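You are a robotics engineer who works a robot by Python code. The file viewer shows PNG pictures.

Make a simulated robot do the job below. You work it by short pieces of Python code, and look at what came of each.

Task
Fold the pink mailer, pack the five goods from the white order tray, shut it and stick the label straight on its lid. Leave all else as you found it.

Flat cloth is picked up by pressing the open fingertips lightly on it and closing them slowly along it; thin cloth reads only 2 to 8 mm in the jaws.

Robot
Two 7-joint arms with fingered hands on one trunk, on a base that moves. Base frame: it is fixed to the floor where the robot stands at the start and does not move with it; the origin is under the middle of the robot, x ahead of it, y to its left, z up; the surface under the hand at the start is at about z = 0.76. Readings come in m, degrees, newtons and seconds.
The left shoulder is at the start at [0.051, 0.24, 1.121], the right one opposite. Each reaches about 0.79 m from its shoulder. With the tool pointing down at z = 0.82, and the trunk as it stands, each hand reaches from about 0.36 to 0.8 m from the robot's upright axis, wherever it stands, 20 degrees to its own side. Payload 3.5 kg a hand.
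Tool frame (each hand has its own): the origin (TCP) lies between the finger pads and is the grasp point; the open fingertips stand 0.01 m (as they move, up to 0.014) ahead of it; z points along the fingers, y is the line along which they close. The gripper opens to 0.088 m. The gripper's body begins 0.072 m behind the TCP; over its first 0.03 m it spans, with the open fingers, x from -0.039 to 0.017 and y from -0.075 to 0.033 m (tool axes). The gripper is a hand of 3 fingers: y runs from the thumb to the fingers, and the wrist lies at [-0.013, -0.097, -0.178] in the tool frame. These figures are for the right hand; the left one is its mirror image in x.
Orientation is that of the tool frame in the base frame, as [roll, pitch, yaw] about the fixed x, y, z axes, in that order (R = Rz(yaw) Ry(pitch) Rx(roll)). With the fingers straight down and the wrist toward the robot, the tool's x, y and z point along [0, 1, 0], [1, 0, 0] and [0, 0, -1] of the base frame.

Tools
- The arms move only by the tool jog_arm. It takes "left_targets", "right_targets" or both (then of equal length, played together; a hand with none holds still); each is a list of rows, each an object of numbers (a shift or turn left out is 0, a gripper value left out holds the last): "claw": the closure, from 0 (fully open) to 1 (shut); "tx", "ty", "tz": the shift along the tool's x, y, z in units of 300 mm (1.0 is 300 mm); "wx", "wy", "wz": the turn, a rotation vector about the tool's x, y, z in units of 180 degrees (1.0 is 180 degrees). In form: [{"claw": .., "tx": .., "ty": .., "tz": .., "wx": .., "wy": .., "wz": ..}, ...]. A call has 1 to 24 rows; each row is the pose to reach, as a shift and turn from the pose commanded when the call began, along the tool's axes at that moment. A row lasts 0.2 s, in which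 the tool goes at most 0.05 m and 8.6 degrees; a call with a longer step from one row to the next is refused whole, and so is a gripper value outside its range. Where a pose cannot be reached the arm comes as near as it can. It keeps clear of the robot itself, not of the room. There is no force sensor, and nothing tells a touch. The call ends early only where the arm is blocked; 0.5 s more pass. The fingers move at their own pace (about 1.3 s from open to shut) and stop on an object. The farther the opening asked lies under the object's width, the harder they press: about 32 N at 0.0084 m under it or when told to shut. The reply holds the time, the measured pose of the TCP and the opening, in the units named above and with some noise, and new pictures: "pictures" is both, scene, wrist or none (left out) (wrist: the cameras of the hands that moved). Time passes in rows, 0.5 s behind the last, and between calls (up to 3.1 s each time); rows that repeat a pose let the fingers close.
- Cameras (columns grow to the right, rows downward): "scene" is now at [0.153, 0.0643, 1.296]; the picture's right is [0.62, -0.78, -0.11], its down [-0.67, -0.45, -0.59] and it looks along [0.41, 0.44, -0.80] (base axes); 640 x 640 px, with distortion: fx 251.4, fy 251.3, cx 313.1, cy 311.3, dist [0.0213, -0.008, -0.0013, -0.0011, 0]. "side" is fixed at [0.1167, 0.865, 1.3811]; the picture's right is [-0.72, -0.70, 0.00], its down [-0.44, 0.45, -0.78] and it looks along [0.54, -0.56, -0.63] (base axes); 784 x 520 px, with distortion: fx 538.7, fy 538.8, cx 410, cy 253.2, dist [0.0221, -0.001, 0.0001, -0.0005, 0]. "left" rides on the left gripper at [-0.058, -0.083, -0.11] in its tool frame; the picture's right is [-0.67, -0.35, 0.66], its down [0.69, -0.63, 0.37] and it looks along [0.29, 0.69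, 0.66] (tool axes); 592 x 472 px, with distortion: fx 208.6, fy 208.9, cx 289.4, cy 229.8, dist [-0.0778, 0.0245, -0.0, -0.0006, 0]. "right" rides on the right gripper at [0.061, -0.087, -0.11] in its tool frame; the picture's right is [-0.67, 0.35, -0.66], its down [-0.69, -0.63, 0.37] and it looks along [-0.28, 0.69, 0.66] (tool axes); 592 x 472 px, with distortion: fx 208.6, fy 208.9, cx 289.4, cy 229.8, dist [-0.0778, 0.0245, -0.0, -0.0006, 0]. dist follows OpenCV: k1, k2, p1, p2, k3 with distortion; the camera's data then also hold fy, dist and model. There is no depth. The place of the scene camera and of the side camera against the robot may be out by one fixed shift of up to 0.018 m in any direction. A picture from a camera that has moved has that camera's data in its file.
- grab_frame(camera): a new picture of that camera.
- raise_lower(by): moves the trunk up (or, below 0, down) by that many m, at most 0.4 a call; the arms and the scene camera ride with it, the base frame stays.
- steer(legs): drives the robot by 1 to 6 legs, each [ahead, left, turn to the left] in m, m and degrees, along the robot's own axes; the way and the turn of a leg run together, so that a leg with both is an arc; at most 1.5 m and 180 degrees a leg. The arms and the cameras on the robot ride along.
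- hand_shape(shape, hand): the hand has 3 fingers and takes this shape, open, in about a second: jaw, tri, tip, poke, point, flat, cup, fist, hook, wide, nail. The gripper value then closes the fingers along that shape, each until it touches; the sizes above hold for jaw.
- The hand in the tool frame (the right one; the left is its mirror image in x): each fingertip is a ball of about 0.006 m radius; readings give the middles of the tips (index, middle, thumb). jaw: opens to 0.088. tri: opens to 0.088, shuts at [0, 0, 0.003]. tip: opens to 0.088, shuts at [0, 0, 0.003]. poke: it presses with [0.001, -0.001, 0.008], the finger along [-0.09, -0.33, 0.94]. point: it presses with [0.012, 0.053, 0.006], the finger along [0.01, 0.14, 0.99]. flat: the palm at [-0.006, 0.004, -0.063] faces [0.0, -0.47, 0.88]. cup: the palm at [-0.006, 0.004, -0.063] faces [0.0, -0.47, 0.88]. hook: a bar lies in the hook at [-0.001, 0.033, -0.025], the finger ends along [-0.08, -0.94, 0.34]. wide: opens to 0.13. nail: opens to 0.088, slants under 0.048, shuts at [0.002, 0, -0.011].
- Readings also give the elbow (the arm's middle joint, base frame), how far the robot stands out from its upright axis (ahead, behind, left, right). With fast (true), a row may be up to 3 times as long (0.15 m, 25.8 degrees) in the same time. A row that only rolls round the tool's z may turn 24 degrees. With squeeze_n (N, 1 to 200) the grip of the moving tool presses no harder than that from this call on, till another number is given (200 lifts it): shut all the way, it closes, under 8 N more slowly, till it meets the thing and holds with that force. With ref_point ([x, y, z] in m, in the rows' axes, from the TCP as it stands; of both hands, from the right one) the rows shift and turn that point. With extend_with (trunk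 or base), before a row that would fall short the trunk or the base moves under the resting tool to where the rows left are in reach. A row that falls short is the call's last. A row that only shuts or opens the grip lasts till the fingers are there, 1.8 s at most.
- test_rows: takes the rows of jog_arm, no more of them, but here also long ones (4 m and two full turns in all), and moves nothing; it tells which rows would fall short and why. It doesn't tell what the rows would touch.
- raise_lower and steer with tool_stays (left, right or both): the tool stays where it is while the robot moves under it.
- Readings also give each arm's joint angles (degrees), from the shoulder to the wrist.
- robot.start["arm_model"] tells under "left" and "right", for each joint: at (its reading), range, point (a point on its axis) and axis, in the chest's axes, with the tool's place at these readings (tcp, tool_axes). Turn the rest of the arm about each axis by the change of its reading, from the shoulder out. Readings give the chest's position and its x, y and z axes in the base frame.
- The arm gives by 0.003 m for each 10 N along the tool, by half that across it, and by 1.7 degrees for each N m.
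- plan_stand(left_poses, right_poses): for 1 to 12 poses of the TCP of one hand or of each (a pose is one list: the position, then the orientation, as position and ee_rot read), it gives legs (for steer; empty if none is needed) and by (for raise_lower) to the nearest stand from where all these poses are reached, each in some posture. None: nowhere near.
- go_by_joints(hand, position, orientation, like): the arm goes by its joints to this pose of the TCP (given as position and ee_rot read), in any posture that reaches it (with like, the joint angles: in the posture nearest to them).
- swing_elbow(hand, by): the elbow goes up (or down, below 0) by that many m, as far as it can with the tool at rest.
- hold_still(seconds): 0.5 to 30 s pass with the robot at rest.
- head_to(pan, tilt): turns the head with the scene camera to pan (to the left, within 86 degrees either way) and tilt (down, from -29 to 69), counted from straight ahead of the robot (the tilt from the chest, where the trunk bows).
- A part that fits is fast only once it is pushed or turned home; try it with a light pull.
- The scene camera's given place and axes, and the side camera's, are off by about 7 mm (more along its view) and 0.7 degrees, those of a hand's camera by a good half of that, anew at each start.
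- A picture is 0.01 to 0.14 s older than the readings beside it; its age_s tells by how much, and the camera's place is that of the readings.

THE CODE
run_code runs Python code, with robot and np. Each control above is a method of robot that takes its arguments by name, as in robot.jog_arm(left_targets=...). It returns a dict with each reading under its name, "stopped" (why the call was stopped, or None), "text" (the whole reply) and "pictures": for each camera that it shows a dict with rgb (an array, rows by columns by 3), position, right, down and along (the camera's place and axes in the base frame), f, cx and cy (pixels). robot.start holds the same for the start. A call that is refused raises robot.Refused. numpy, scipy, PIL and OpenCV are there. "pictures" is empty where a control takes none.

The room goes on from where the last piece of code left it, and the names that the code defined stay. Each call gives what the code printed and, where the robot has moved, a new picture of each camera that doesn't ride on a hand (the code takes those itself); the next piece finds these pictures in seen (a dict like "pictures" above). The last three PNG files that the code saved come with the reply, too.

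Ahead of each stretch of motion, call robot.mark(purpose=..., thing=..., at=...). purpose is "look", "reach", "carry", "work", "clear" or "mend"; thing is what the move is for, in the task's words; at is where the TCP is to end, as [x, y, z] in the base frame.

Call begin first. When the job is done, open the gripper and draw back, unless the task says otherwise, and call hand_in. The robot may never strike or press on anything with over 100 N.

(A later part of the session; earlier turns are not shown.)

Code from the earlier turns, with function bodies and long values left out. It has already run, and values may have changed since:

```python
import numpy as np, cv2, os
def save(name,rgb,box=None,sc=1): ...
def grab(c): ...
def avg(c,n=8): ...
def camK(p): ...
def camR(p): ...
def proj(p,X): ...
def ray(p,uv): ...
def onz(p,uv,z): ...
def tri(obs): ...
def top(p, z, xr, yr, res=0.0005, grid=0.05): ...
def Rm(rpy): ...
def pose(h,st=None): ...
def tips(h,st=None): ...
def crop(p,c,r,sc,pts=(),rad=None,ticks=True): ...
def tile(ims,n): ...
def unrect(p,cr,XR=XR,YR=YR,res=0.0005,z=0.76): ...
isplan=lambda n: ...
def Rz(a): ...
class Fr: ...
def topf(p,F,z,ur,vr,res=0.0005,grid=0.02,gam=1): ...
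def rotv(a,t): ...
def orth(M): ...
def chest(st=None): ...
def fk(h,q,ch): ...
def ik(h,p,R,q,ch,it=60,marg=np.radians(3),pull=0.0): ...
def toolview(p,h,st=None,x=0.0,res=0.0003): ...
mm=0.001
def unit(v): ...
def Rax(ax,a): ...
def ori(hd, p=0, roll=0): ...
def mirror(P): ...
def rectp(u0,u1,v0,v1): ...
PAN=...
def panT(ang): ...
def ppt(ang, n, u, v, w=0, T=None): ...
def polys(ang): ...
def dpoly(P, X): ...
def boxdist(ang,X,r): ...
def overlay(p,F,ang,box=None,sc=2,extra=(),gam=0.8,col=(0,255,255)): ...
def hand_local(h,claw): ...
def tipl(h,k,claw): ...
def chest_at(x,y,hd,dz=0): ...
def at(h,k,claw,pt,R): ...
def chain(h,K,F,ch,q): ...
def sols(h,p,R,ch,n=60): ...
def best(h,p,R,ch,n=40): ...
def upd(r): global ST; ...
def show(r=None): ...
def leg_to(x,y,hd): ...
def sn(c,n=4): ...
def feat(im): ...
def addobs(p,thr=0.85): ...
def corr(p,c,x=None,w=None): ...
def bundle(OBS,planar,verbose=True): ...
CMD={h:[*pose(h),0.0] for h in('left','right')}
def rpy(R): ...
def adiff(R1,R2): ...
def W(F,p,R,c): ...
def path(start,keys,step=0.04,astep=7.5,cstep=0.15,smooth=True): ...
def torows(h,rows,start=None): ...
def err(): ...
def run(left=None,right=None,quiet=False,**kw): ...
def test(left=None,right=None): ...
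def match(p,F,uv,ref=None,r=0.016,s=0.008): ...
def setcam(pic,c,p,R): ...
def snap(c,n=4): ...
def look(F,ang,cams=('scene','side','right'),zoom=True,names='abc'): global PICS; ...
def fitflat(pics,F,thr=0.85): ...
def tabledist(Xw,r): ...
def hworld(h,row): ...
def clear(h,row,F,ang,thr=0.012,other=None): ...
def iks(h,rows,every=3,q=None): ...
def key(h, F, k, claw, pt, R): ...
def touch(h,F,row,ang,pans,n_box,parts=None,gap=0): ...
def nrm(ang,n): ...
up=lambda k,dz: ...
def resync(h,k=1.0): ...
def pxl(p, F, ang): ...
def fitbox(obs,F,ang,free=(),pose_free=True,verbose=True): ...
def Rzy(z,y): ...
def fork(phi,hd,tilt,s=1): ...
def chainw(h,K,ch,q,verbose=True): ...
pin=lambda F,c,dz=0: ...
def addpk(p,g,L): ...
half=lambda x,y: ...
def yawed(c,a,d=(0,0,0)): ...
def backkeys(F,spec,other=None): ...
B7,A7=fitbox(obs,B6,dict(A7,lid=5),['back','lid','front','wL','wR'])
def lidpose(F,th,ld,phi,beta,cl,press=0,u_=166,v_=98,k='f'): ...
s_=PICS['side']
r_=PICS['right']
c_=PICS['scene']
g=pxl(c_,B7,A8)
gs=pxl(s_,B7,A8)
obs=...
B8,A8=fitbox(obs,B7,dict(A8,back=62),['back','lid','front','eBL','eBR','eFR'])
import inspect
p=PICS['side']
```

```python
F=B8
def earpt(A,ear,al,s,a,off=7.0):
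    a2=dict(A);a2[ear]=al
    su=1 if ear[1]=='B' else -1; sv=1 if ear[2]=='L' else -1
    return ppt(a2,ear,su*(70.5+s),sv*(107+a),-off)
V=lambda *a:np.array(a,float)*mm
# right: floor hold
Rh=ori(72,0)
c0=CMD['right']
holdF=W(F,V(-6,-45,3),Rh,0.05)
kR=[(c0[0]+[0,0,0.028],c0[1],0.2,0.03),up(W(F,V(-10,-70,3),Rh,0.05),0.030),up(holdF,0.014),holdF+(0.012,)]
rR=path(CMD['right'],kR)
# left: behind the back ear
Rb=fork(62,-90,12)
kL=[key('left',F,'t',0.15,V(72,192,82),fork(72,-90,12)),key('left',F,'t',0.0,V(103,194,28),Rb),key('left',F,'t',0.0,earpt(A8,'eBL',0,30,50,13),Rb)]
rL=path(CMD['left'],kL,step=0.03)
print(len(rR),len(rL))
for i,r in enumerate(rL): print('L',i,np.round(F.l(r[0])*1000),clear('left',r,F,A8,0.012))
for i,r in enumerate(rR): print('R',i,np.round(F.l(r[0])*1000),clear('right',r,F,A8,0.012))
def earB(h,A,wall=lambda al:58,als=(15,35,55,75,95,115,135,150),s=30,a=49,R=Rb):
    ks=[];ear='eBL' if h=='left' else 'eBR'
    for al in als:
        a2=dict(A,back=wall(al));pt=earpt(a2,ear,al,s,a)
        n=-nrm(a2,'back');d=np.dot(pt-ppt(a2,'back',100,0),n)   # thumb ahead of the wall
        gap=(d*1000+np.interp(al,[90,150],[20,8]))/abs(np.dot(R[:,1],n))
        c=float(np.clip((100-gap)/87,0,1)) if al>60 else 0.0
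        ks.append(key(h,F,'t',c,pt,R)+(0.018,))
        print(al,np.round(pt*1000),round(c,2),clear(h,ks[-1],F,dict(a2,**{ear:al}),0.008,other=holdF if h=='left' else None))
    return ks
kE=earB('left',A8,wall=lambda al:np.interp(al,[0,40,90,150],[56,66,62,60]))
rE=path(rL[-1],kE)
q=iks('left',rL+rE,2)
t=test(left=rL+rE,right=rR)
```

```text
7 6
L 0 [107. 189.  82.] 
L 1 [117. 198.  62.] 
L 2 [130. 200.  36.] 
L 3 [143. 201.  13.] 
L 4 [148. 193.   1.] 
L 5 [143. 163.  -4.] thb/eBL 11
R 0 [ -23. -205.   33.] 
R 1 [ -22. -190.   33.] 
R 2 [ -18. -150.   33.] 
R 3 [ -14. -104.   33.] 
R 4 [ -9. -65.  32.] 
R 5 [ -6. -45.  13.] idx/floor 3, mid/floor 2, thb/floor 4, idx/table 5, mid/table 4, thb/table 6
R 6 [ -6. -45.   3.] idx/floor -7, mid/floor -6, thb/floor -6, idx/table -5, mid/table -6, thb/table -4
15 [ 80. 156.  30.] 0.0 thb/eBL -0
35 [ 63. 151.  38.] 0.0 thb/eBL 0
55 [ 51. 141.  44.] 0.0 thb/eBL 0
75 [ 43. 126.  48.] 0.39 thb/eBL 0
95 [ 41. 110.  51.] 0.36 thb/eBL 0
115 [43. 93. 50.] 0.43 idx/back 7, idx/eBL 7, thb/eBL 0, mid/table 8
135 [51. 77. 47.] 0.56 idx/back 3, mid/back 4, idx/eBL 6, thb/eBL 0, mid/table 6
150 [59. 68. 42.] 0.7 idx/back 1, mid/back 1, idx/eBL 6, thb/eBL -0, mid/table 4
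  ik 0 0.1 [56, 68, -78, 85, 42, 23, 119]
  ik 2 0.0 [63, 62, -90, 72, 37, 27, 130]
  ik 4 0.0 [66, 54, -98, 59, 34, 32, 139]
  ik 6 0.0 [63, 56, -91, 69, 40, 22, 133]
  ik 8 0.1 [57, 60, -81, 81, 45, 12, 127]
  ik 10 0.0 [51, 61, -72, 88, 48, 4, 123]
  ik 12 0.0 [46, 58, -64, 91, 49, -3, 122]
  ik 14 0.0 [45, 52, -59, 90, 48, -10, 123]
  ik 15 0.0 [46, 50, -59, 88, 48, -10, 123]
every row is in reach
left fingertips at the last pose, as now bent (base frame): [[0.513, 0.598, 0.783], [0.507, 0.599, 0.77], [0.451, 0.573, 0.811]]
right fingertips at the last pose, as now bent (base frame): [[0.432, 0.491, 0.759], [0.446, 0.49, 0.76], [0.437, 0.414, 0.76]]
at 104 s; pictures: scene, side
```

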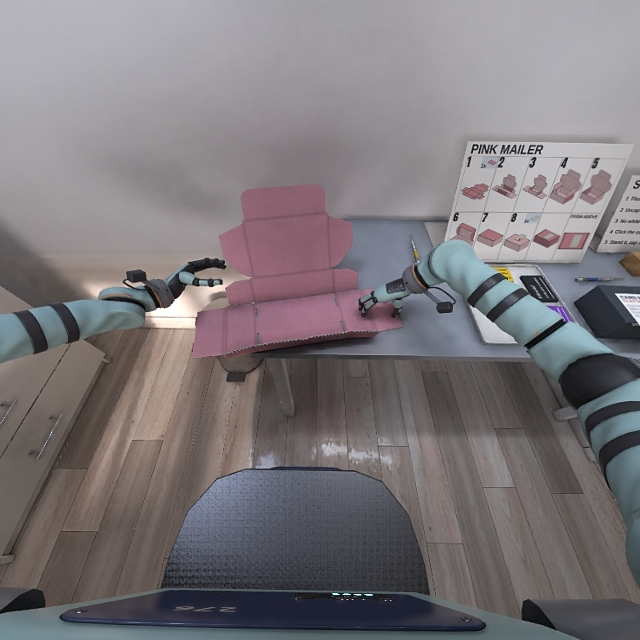

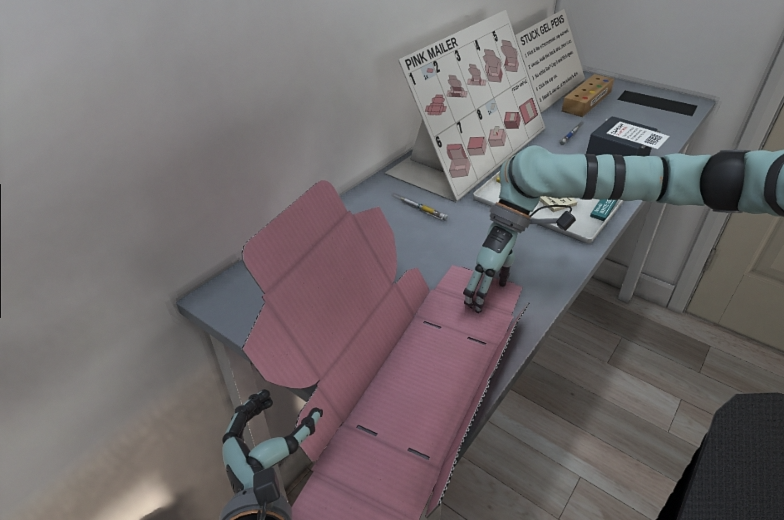

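```python
Rb=fork(68,-90,13)
kL=[key('left',F,'t',0.3,V(70,192,80),fork(74,-90,12)),key('left',F,'t',0.3,V(104,194,28),Rb),key('left',F,'t',0.3,earpt(A8,'eBL',0,32,52,13),Rb)]
rL=path(CMD['left'],kL,step=0.028)
def earB(h,A,wall=lambda al:58,als=(15,35,55,75,95,115,135,150),s=32,a=49,R=Rb,other=None):
    ks=[];ear='eBL' if h=='left' else 'eBR'
    for al in als:
        a2=dict(A,back=wall(al));pt=earpt(a2,ear,al,s,a)
        n=-nrm(a2,'back');d=np.dot(pt-ppt(a2,'back',100,0),n)
        gap=(d*1000+np.interp(al,[90,150],[22,7]))/abs(np.dot(R[:,1],n))
        c=float(np.clip((100-gap)/87,0.3,1))
        if al<=95:c=0.3
        ks.append(key(h,F,'t',c,pt,R)+(0.016,))
        print(al,np.round(pt*1000),round(c,2),clear(h,ks[-1],F,dict(a2,**{ear:al}),0.008,other=other))
    return ks
kE=earB('left',A8,wall=lambda al:np.interp(al,[0,40,90,150],[56,66,62,61]),other=holdF)
rE=path(rL[-1],kE)
bad=[clear('left',r,F,A8,0.006) for r in rL];print(bad)
rR=path(CMD['right'],kR,step=0.035)
print(len(rL),len(rR),len(rE))
if not any(bad):
    robot.mark(purpose='reach',thing='back-left ear of the pink mailer (right hand holds the floor)',at=rL[-1][0].tolist())
    ok=run(left=rL,right=rR)
    look(F,A8,['scene','side','left'])
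```

```text
15 [ 82. 156.  32.] 0.3 thb/eBL 0
35 [ 64. 151.  39.] 0.3 thb/eBL 0
55 [ 51. 141.  45.] 0.3 thb/eBL 0
75 [ 44. 126.  50.] 0.3 thb/eBL 0
95 [ 42. 110.  52.] 0.3 thb/eBL 0
115 [44. 93. 52.] 0.42 idx/back 7, idx/eBL 7, thb/eBL 0
135 [51. 77. 48.] 0.56 idx/back 3, mid/back 5, idx/eBL 5, thb/eBL -0
150 [59. 68. 44.] 0.71 idx/back -1, mid/back 1, idx/eBL 4, thb/eBL -0
['', '', '', '', '']
5 7 9
t 106.0 rows 7
left meas-cmd mm [ 0.1 -0.3  0.6] deg [ 0.  -0.1  0.1] w 0.0588 q [60, 56, -86, 68, 39, 23, 126]
right meas-cmd mm [-0.7  3.3  8.7] deg [ 1.2 -0.1 -0.1] w 0.0819 q [58, 31, -50, 80, 97, -71, -19]
at 106 s; pictures: scene, side, a.png, b.png, c.png
```

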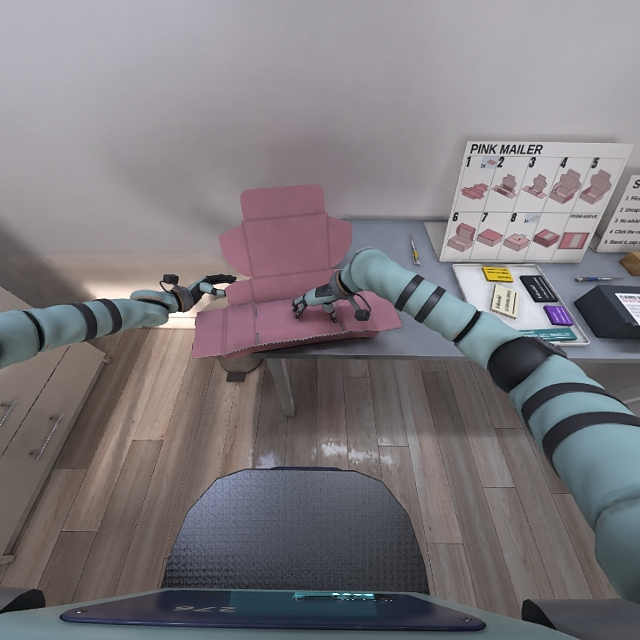

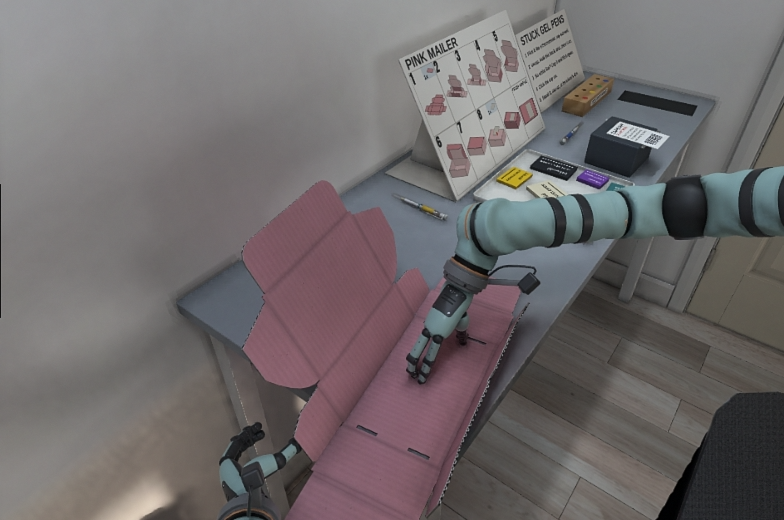

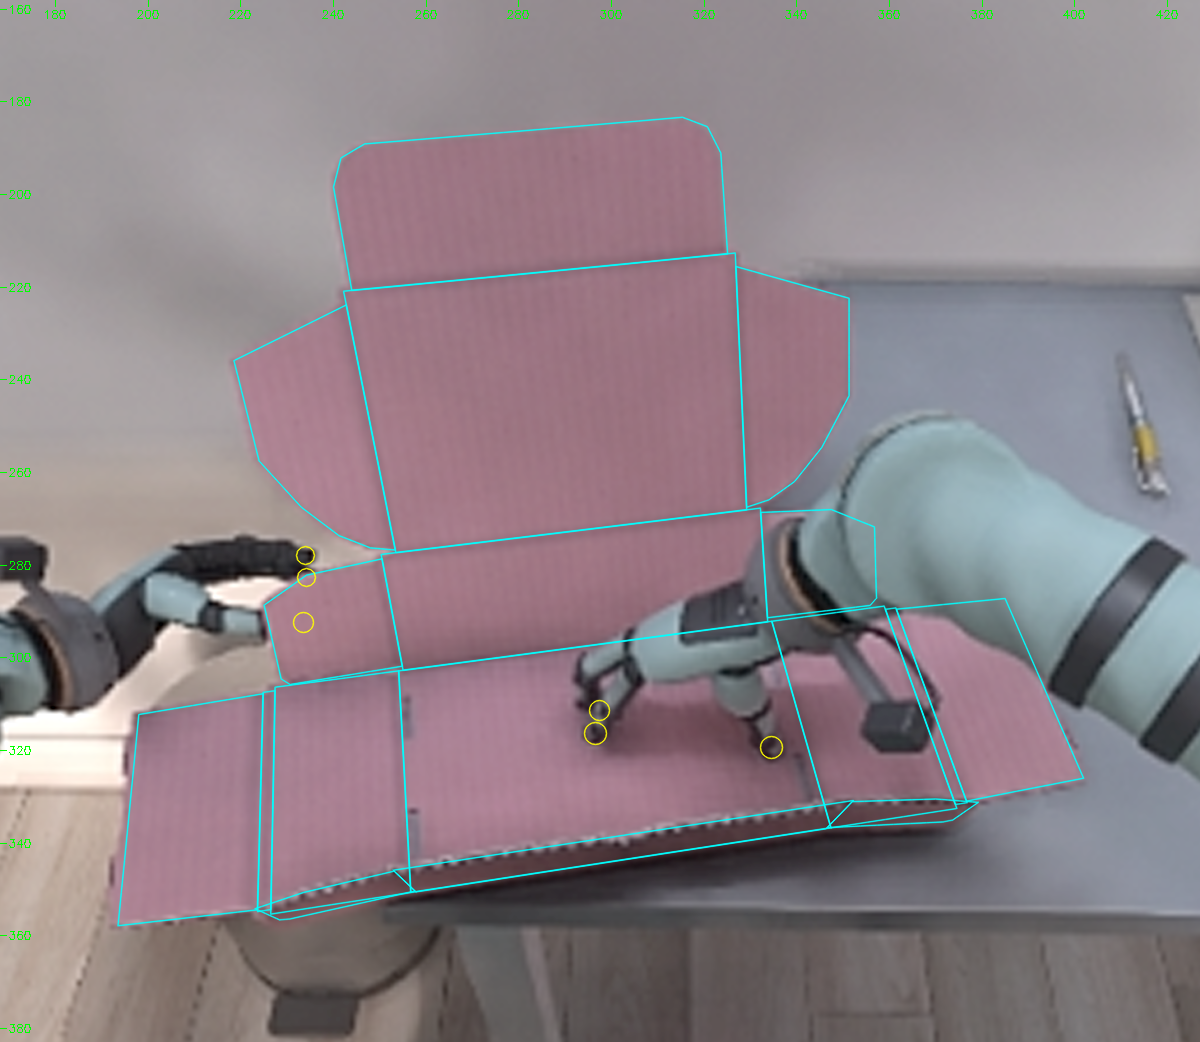

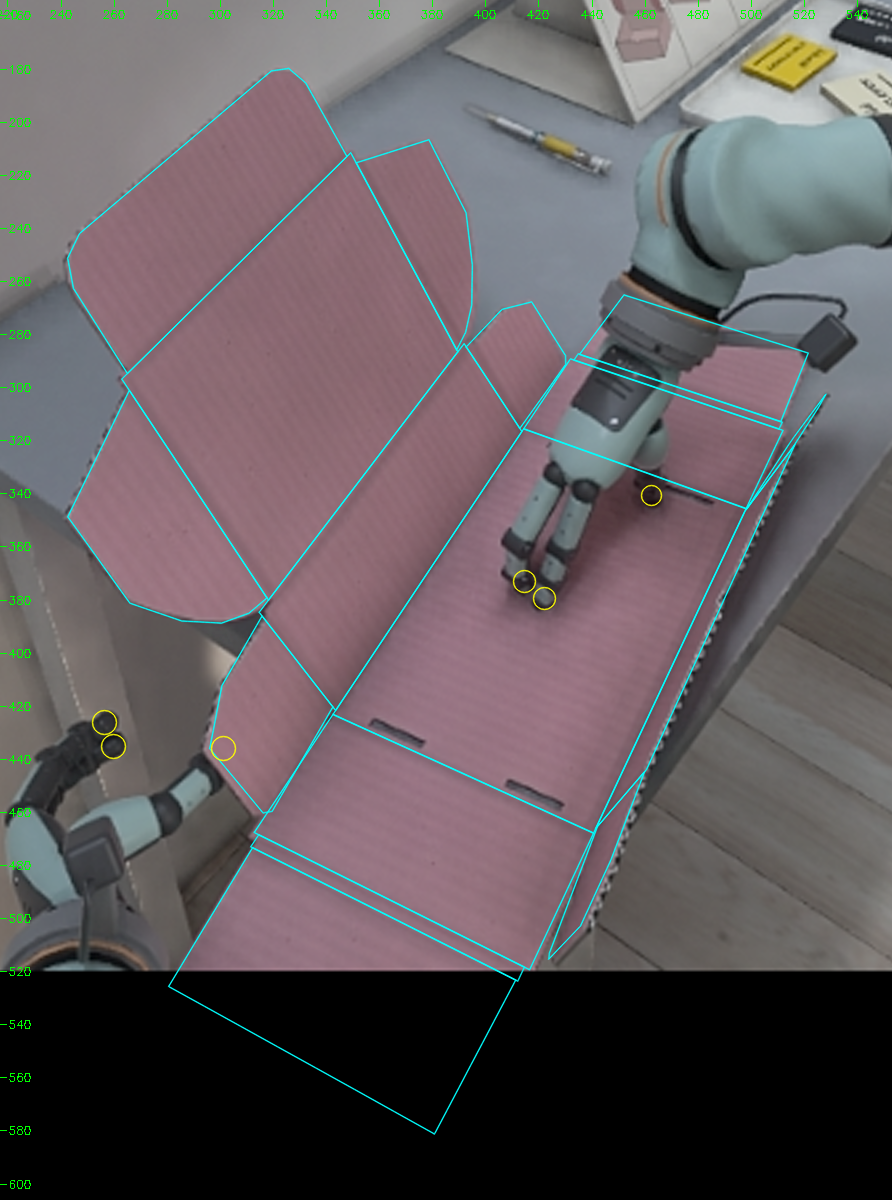

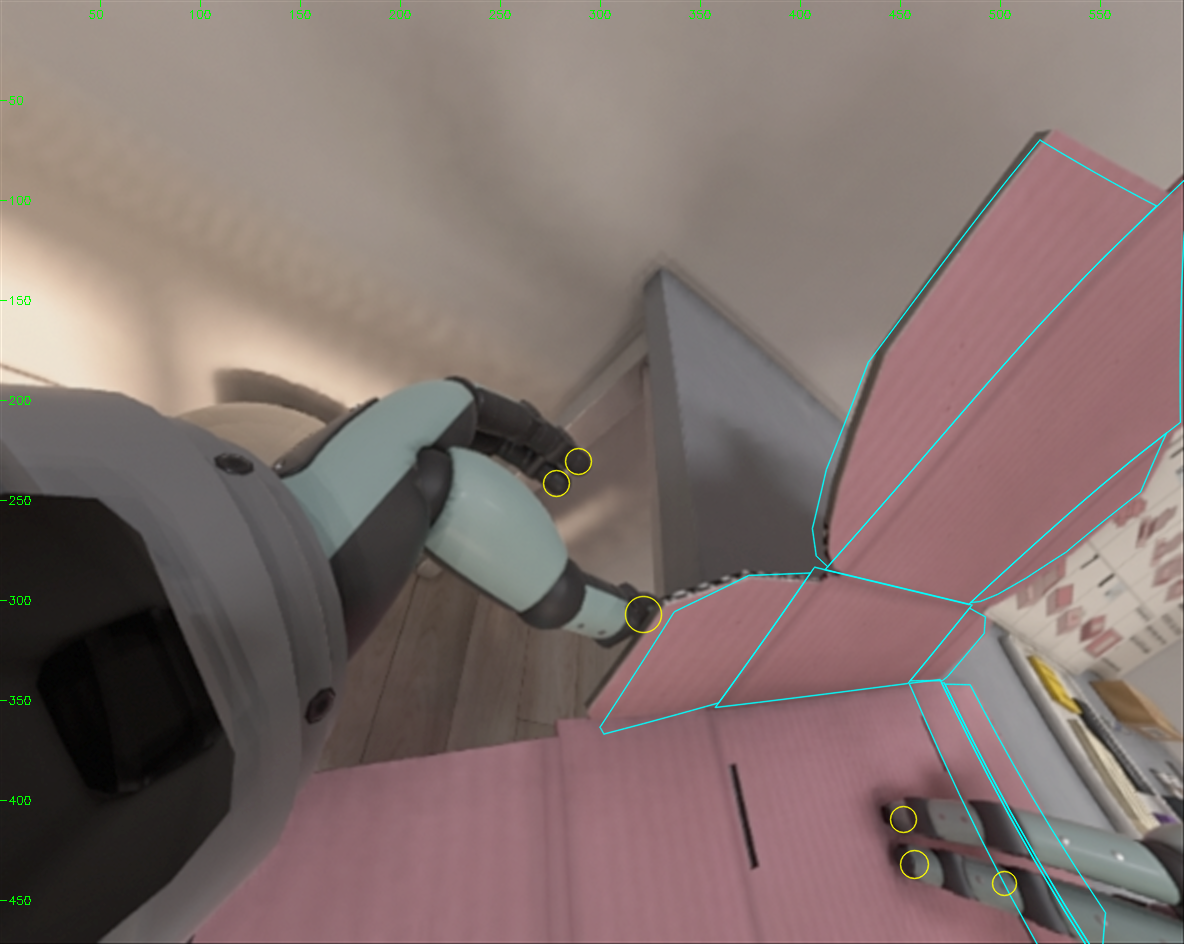

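```python
robot.mark(purpose='work',thing='fold the back-left ear of the pink mailer in',at=rE[-1][0].tolist())
ok=run(left=rE,squeeze_n=10)
Ax=dict(A8,back=61,eBL=150)
print(np.round(F.l(tips('left'))*1000,1))
look(F,Ax,['scene','side','left'])
```

```text
t 108.3 rows 9
left meas-cmd mm [ 1.4 -1.4  0.9] deg [ 0.2  0.  -0.1] w 0.0373 q [42, 49, -54, 89, 46, -11, 116]
right meas-cmd mm [0.9 1.7 8.1] deg [ 1.4 -0.2 -0.3] w 0.0755 q [58, 31, -49, 80, 97, -70, -19]
[[98.9 67.5 34.3]
 [94.9 71.2 21.8]
 [49.7 65.  48.8]]
at 111 s; pictures: scene, side, a.png, b.png, c.png
```

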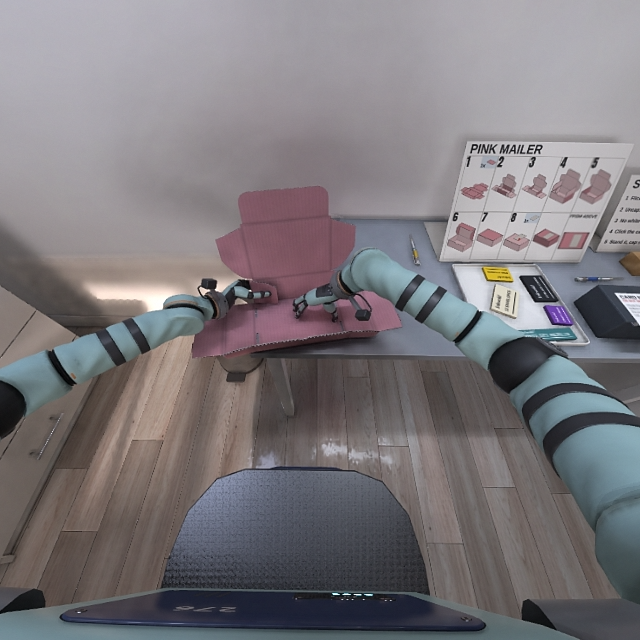

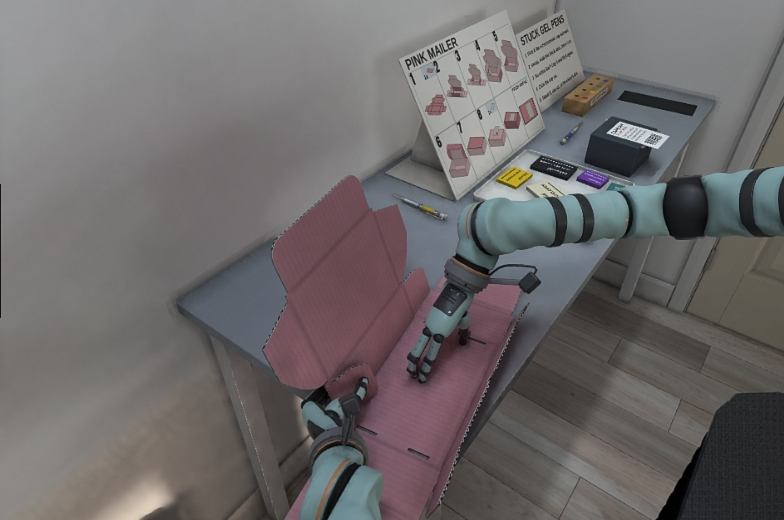

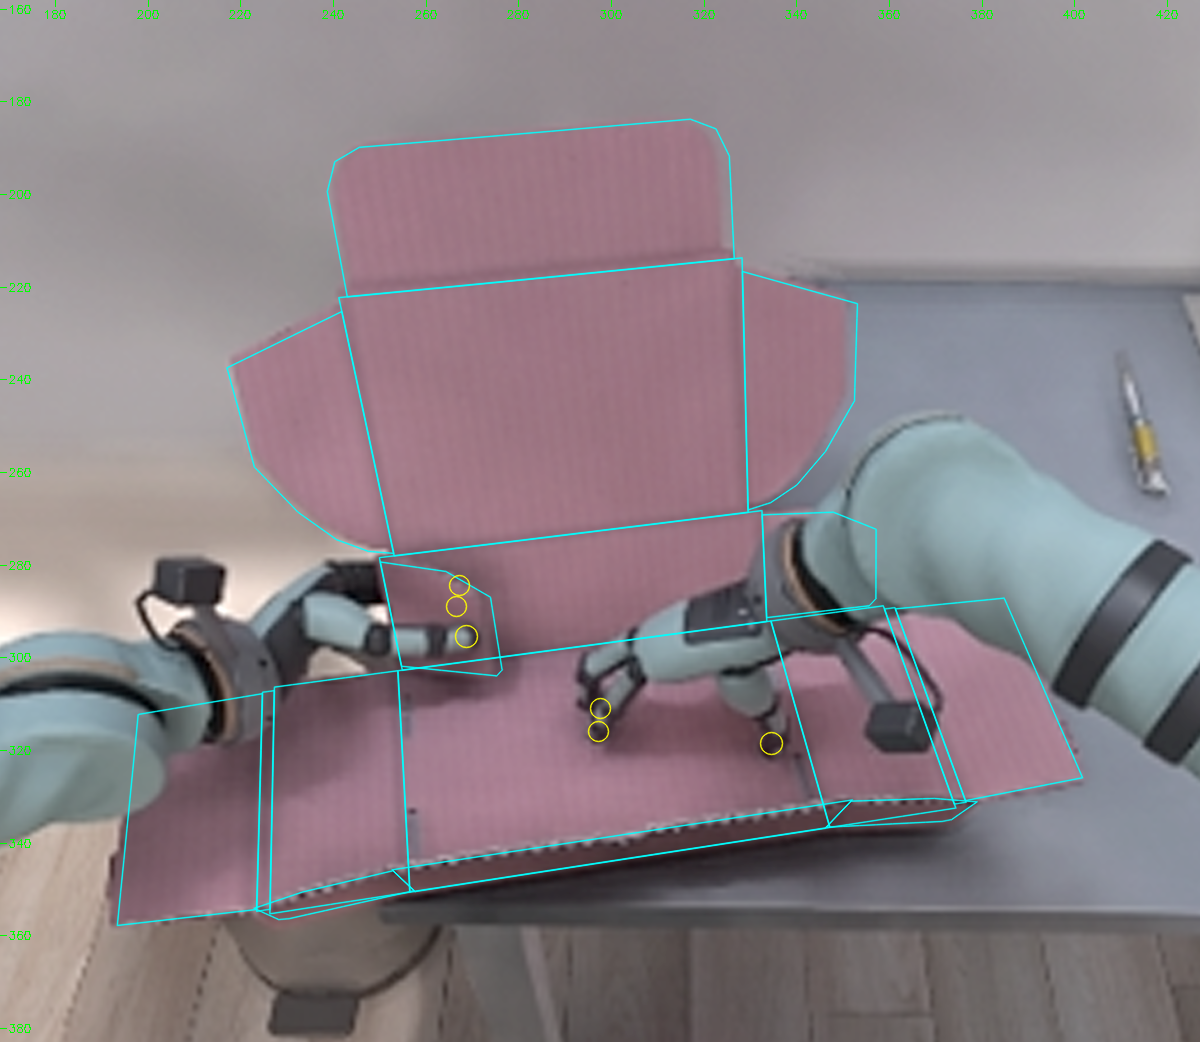

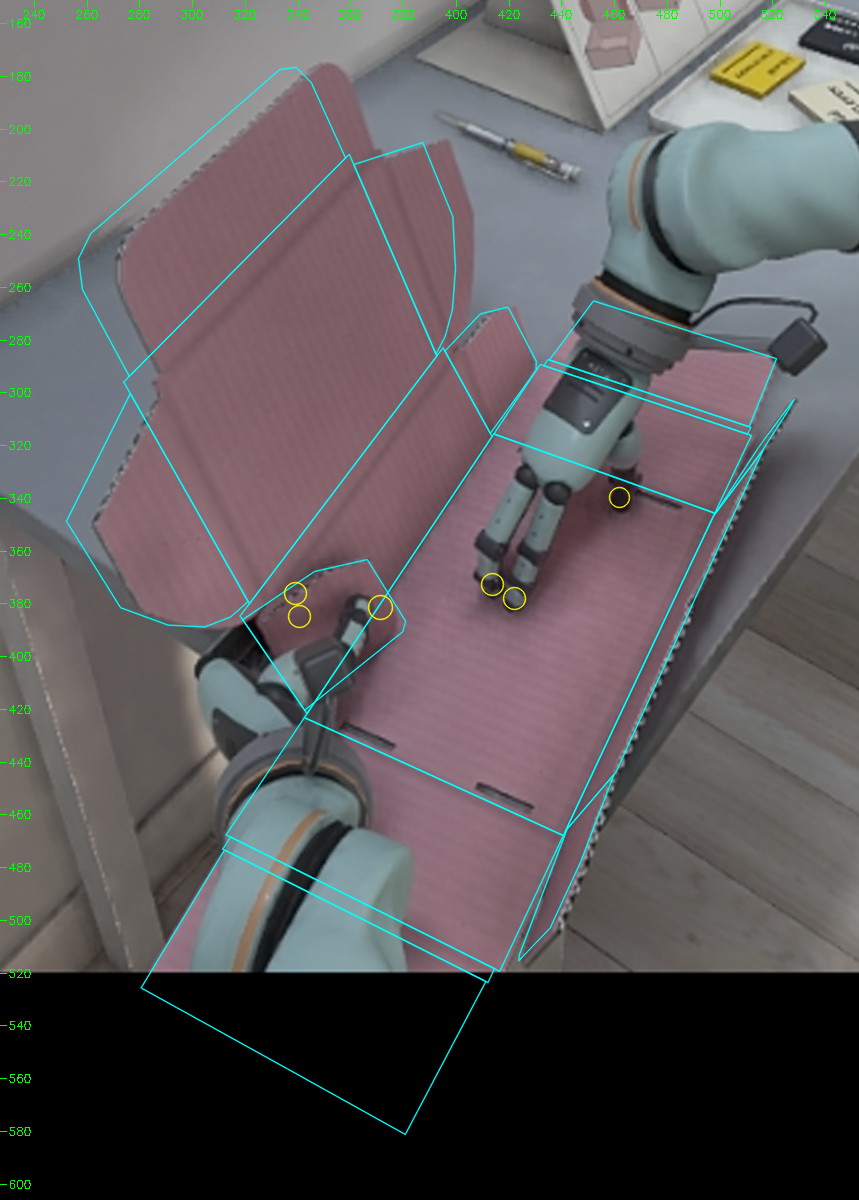

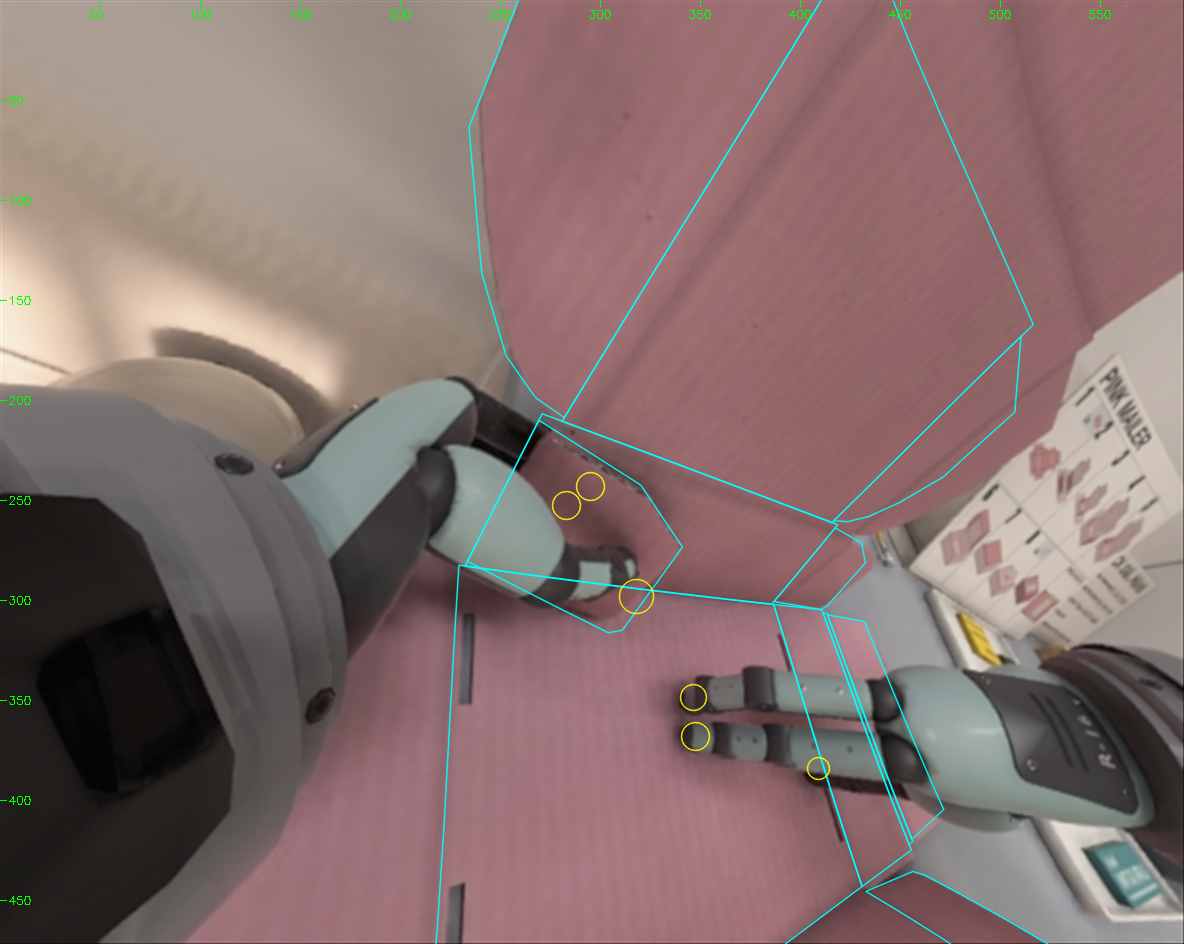

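```python
Rf=fork(98,-90,13)
A9=dict(A8,back=58,eBL=80,eFL=-3)
def earF(h,A,wall=lambda al:72,als=(15,35,55,75,95,115,135,152),s=33,a=49,R=Rf,other=None,c0=0.3):
    ks=[];ear='eFL' if h=='left' else 'eFR'
    for al in als:
        a2=dict(A,front=wall(al));pt=earpt(a2,ear,al,s,a)
        n=-nrm(a2,'front');d=np.dot(pt-ppt(a2,'front',-100,0),n)
        gap=(d*1000+np.interp(al,[90,150],[22,7]))/abs(np.dot(R[:,1],n))
        c=float(np.clip((100-gap)/87,c0,1))
        if al<=95:c=c0
        ks.append(key(h,F,'f',c,pt,R)+(0.016,))
        print(al,np.round(pt*1000),round(c,2),clear(h,ks[-1],F,dict(a2,**{ear:al}),0.008,other=other))
    return ks
kL=[key('left',F,'t',0.45,V(48,84,50),Rb)+(0.02,),key('left',F,'t',0.3,V(40,118,54),Rb)+(0.025,),key('left',F,'t',0.3,V(25,168,56),fork(72,-90,13)),
    key('left',F,'f',0.3,V(-45,194,45),fork(92,-90,13)),key('left',F,'f',0.3,V(-100,192,32),Rf),key('left',F,'f',0.3,earpt(A9,'eFL',-3,33,52,21),Rf)+(0.025,)]
rL=path(CMD['left'],kL,step=0.04)
for i,r in enumerate(rL): print('L',i,np.round(F.l(r[0])*1000),round(r[2],2),clear('left',r,F,A9,0.010))
kE=earF('left',A9,wall=lambda al:np.interp(al,[0,40,90,150],[72,82,78,76]),other=holdF)
rE=path(rL[-1],kE)
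q=iks('left',rL+rE,3)
t=test(left=rL+rE)
```

```text
L 0 [77. 79. 39.] 0.55 idx/back 3, mid/back 6, idx/eBL 4, thb/eBL -10
L 1 [76. 92. 40.] 0.42 idx/back 6, idx/eBL 6, thb/eBL -8
L 2 [ 75. 118.  41.] 0.3 thb/eBL -7
L 3 [ 69. 159.  44.] 0.3 
L 4 [ 45. 176.  46.] 0.3 
L 5 [  8. 184.  46.] 0.3 
L 6 [-35. 191.  46.] 0.3 
L 7 [-77. 196.  46.] 0.3 
L 8 [-121.  199.   37.] 0.3 
L 9 [-139.  188.   27.] 0.3 
L 10 [-139.  161.   23.] 0.3 idx/eFL 10, mid/eFL 6
15 [-73. 156.  34.] 0.3 idx/eFL -1, mid/eFL -3
35 [-54. 151.  37.] 0.3 idx/eFL -1, mid/eFL 1
55 [-40. 141.  39.] 0.3 idx/eFL -1, mid/eFL 1
75 [-32. 126.  42.] 0.3 idx/eFL -1, mid/eFL 1
95 [-29. 110.  44.] 0.3 idx/eFL -1, mid/eFL 1
115 [-32.  93.  44.] 0.42 thb/front 4, idx/eFL -1, mid/eFL 1, thb/eFL 4
135 [-40.  77.  42.] 0.57 thb/front 0, idx/eFL -1, mid/eFL 1, thb/eFL 0
152 [-50.  67.  40.] 0.73 thb/front -2, idx/eFL -0, mid/eFL 0, thb/eFL -2
  ik 0 0.0 [43, 50, -56, 89, 47, -8, 115]
  ik 3 0.1 [45, 64, -65, 91, 48, 8, 113]
  ik 6 0.1 [13, 65, -41, 107, 40, 13, 90]
  ik 9 0.0 [-6, 59, -36, 114, 28, 24, 72]
  ik 12 0.0 [0, 55, -36, 113, 30, 17, 73]
  ik 15 0.0 [8, 53, -38, 109, 32, 13, 76]
  ik 18 0.0 [11, 45, -37, 108, 33, 5, 75]
  ik 20 0.0 [10, 40, -36, 108, 33, 1, 74]
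every row is in reach
left fingertips at the last pose, as now bent (base frame): [[0.355, 0.54, 0.807], [0.357, 0.544, 0.794], [0.328, 0.535, 0.799]]
at 113 s; pictures: scene, side
```

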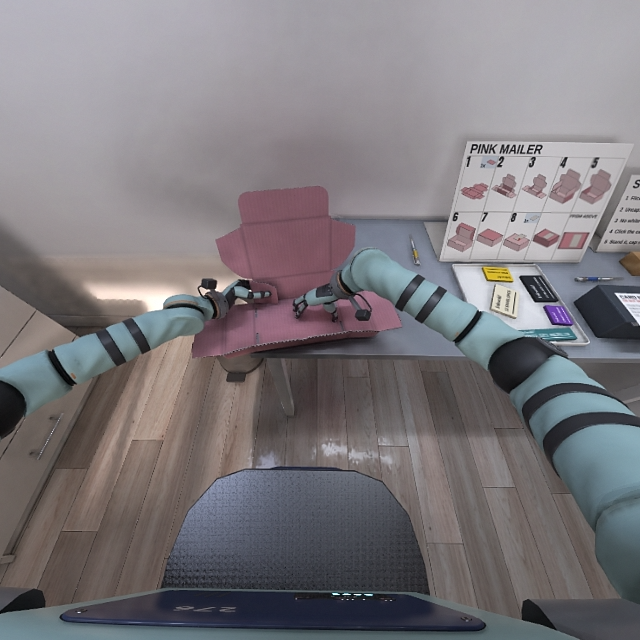

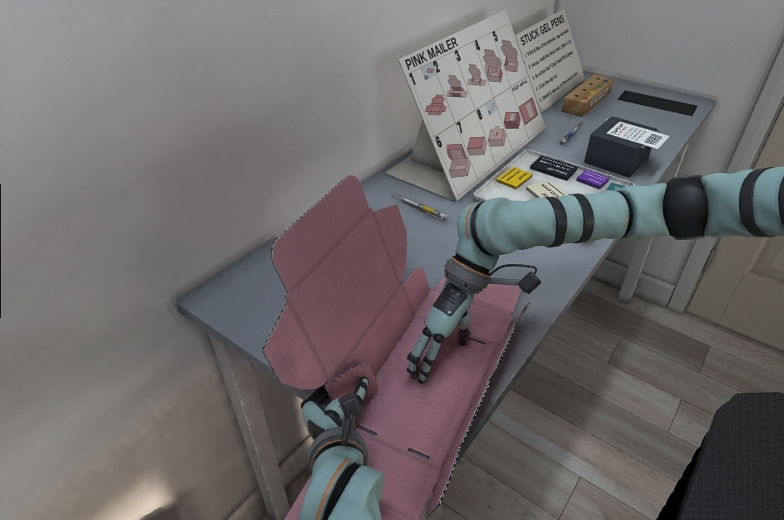

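```python
robot.mark(purpose='reach',thing='front-left ear of the pink mailer',at=rL[-1][0].tolist())
ok=run(left=rL)
print(np.round(F.l(tips('left'))*1000,1),np.round(F.l(tips('right'))*1000,1))
look(F,A9,['scene','side','left'])
```

```text
t 115.9 rows 11
left meas-cmd mm [0.7 1.8 0.4] deg [-0.1 -0.3  0.2] w 0.0613 q [-6, 54, -35, 115, 25, 19, 73]
right meas-cmd mm [0.7 2.1 8.4] deg [ 1.2 -0.3 -0.3] w 0.0748 q [58, 30, -49, 80, 97, -71, -19]
[[-102.5  157.6   33.5]
 [-100.7  161.3   19. ]
 [-176.5  160.7   16.5]] [[  4.4   2.9   8.8]
 [ 19.3  -0.6   8.8]
 [-19.5 -86.7   9.8]]
at 117 s; pictures: scene, side, a.png, b.png, c.png
```

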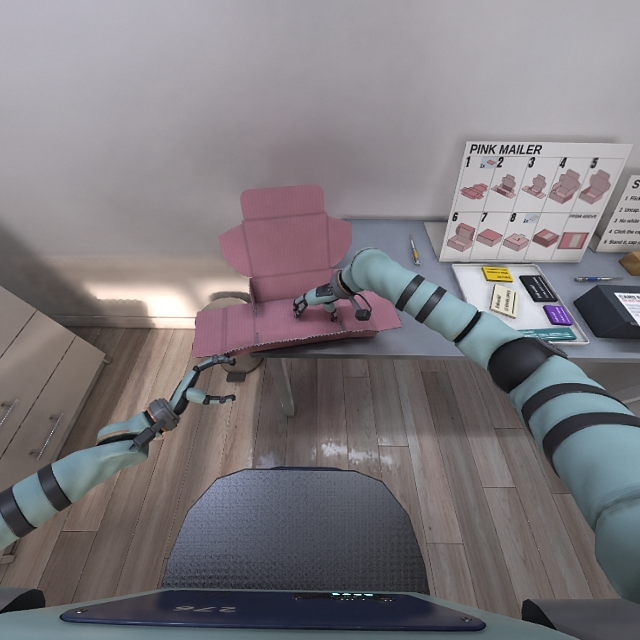

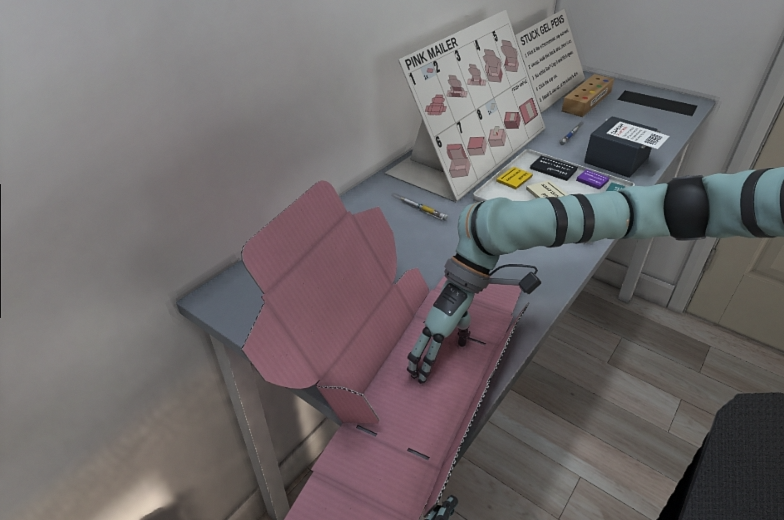

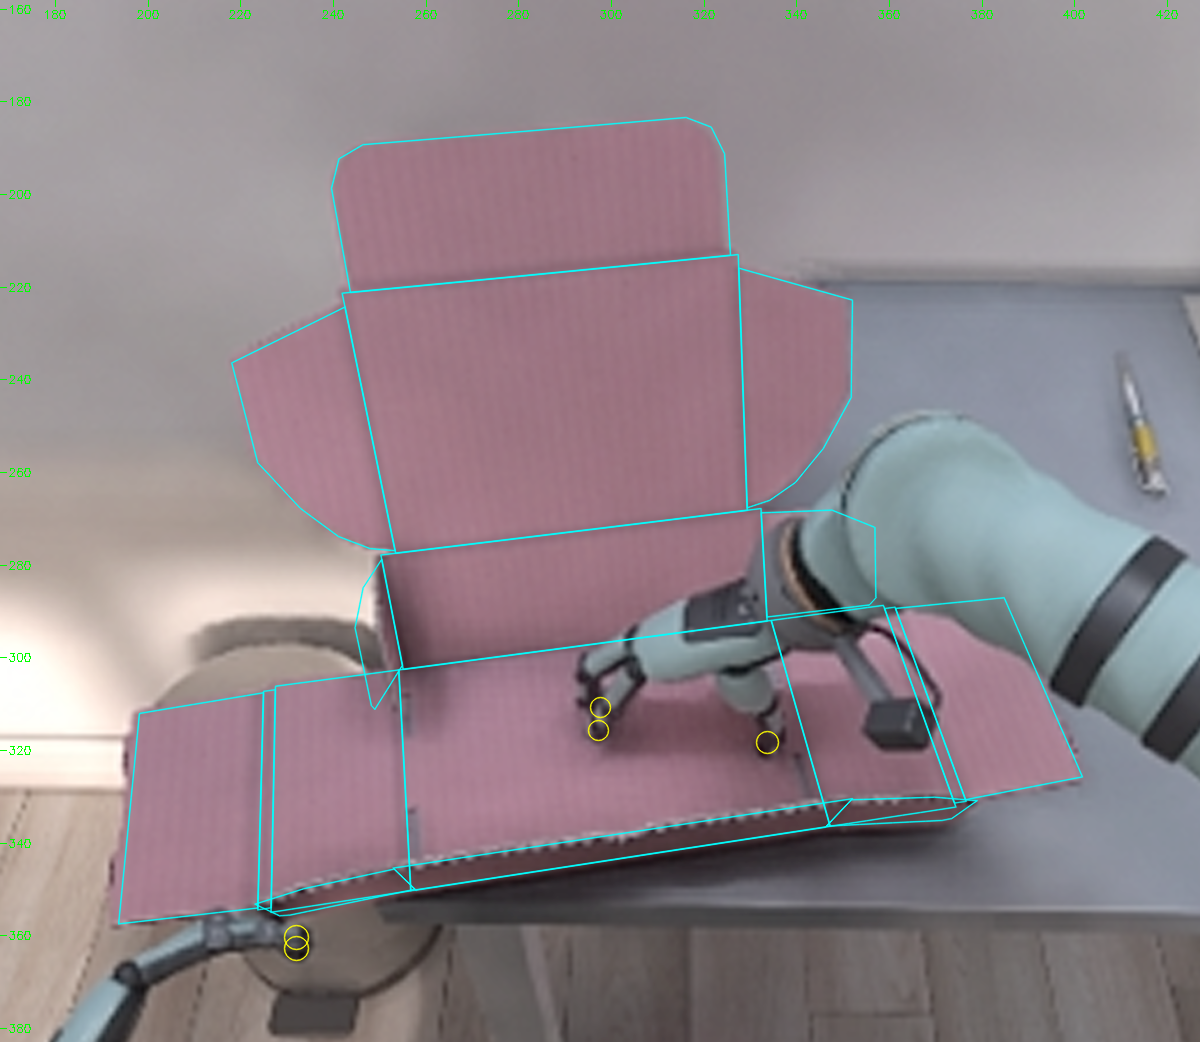

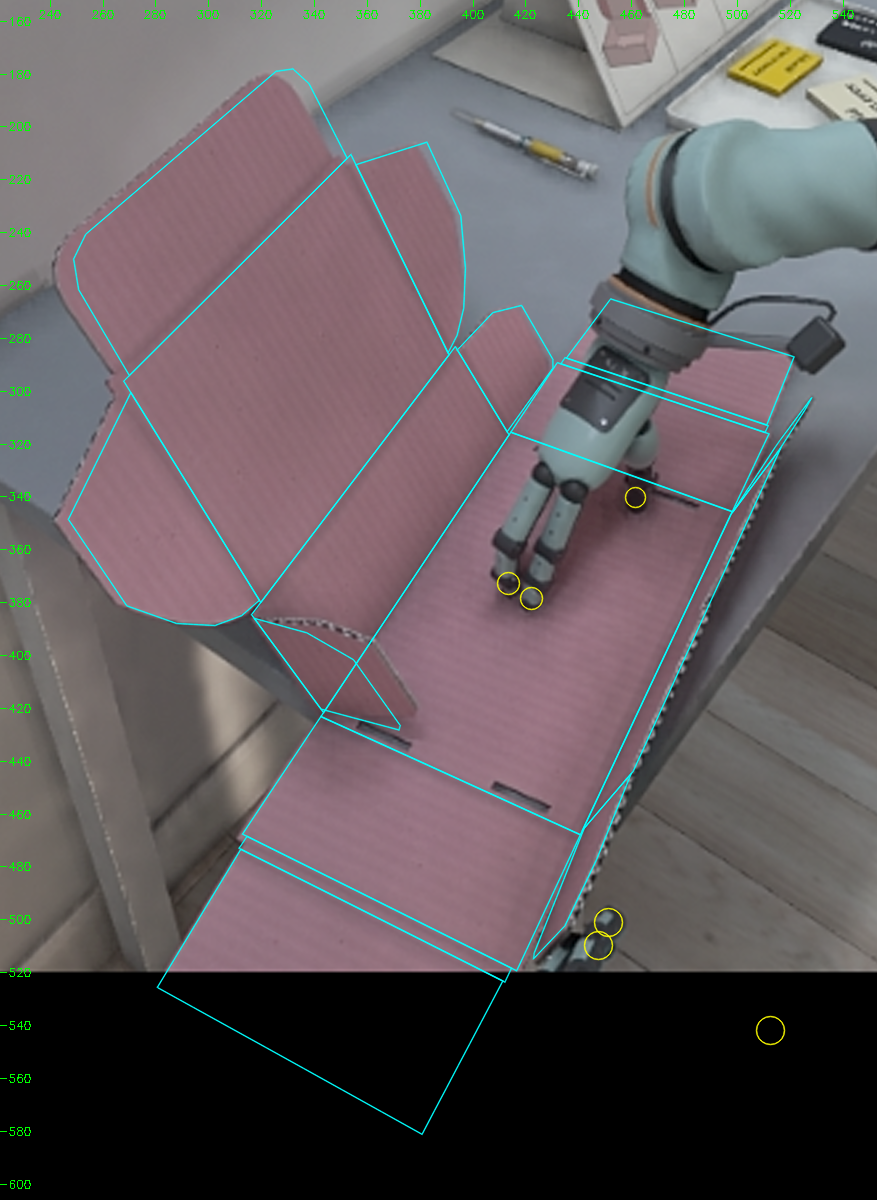

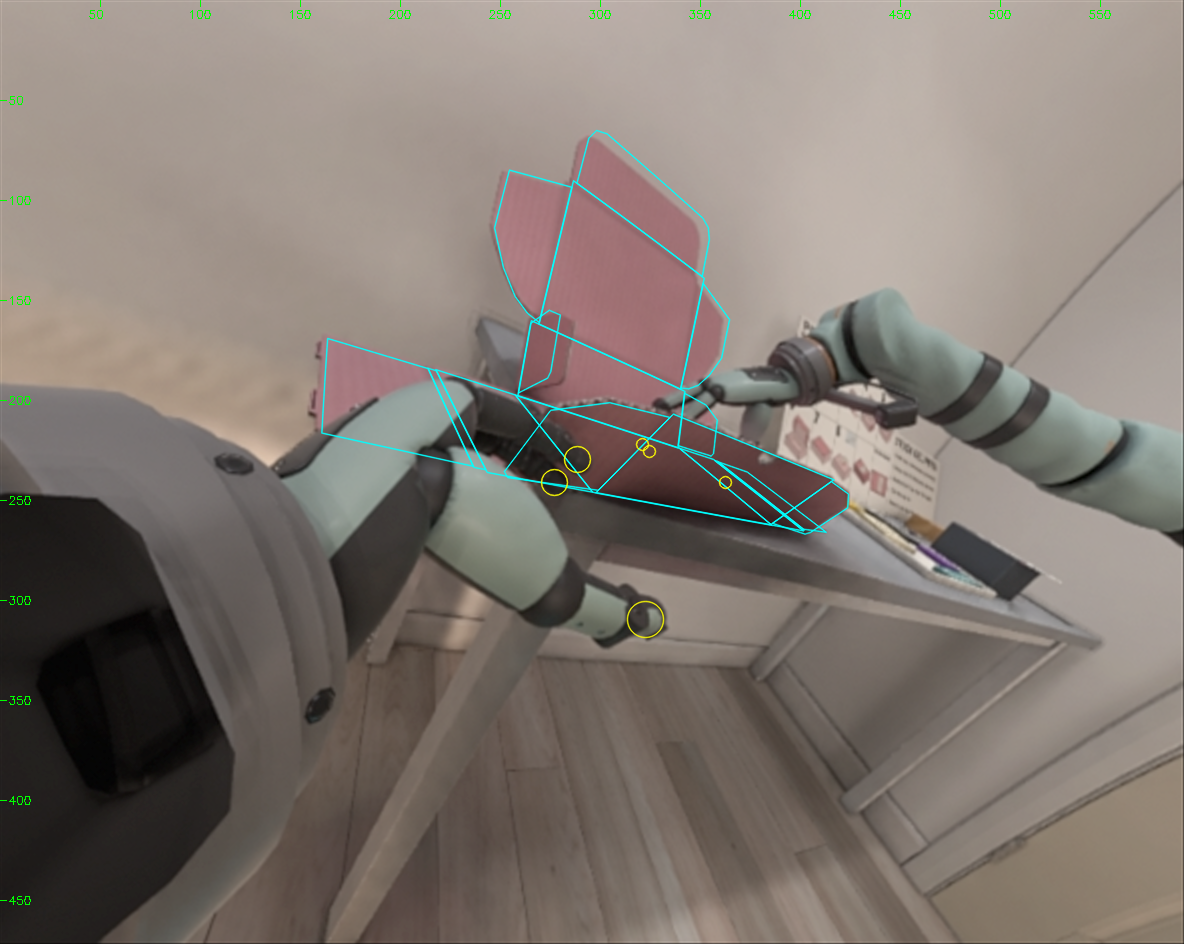

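```python
kE=earF('left',A9,wall=lambda al:np.interp(al,[0,40,90,150],[72,82,78,76]),als=(15,35,55,75,95,115,133,146),other=holdF)
rE=path(CMD['left'],kE)
robot.mark(purpose='work',thing='fold the front-left ear of the pink mailer in',at=rE[-1][0].tolist())
ok=run(left=rE)
Ax=dict(A9,back=55,eBL=92,front=77,eFL=150)
print(np.round(F.l(tips('left'))*1000,1),np.round(F.l(tips('right'))*1000,1))
look(F,Ax,['scene','side','left'])
```

```text
15 [-73. 156.  34.] 0.3 idx/eFL -1, mid/eFL -3
35 [-54. 151.  37.] 0.3 idx/eFL -1, mid/eFL 1
55 [-40. 141.  39.] 0.3 idx/eFL -1, mid/eFL 1
75 [-32. 126.  42.] 0.3 idx/eFL -1, mid/eFL 1
95 [-29. 110.  44.] 0.3 idx/eFL -1, mid/eFL 1
115 [-32.  93.  44.] 0.42 thb/front 4, idx/eFL -1, mid/eFL 1, thb/eFL 4
133 [-39.  79.  43.] 0.55 thb/front 0, idx/eFL -1, mid/eFL 1, thb/eFL 0
146 [-46.  70.  41.] 0.67 thb/front -1, idx/eFL -0, mid/eFL 0, thb/eFL -1
t 119.2 rows 10
left meas-cmd mm [1.6 1.1 1.1] deg [-0.1 -0.2  0.1] w 0.036 q [10, 40, -36, 109, 30, 1, 76]
right meas-cmd mm [0.8 2.  8.4] deg [ 1.2 -0.3 -0.3] w 0.0751 q [58, 31, -50, 80, 97, -71, -19]
[[-42.7  69.   48.9]
 [-37.1  71.5  36.5]
 [-86.2  71.9  38.2]] [[  4.4   2.8   8.8]
 [ 19.4  -0.7   8.8]
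 [-19.5 -86.8   9.8]]
at 122 s; pictures: scene, side, a.png, b.png, c.png
```

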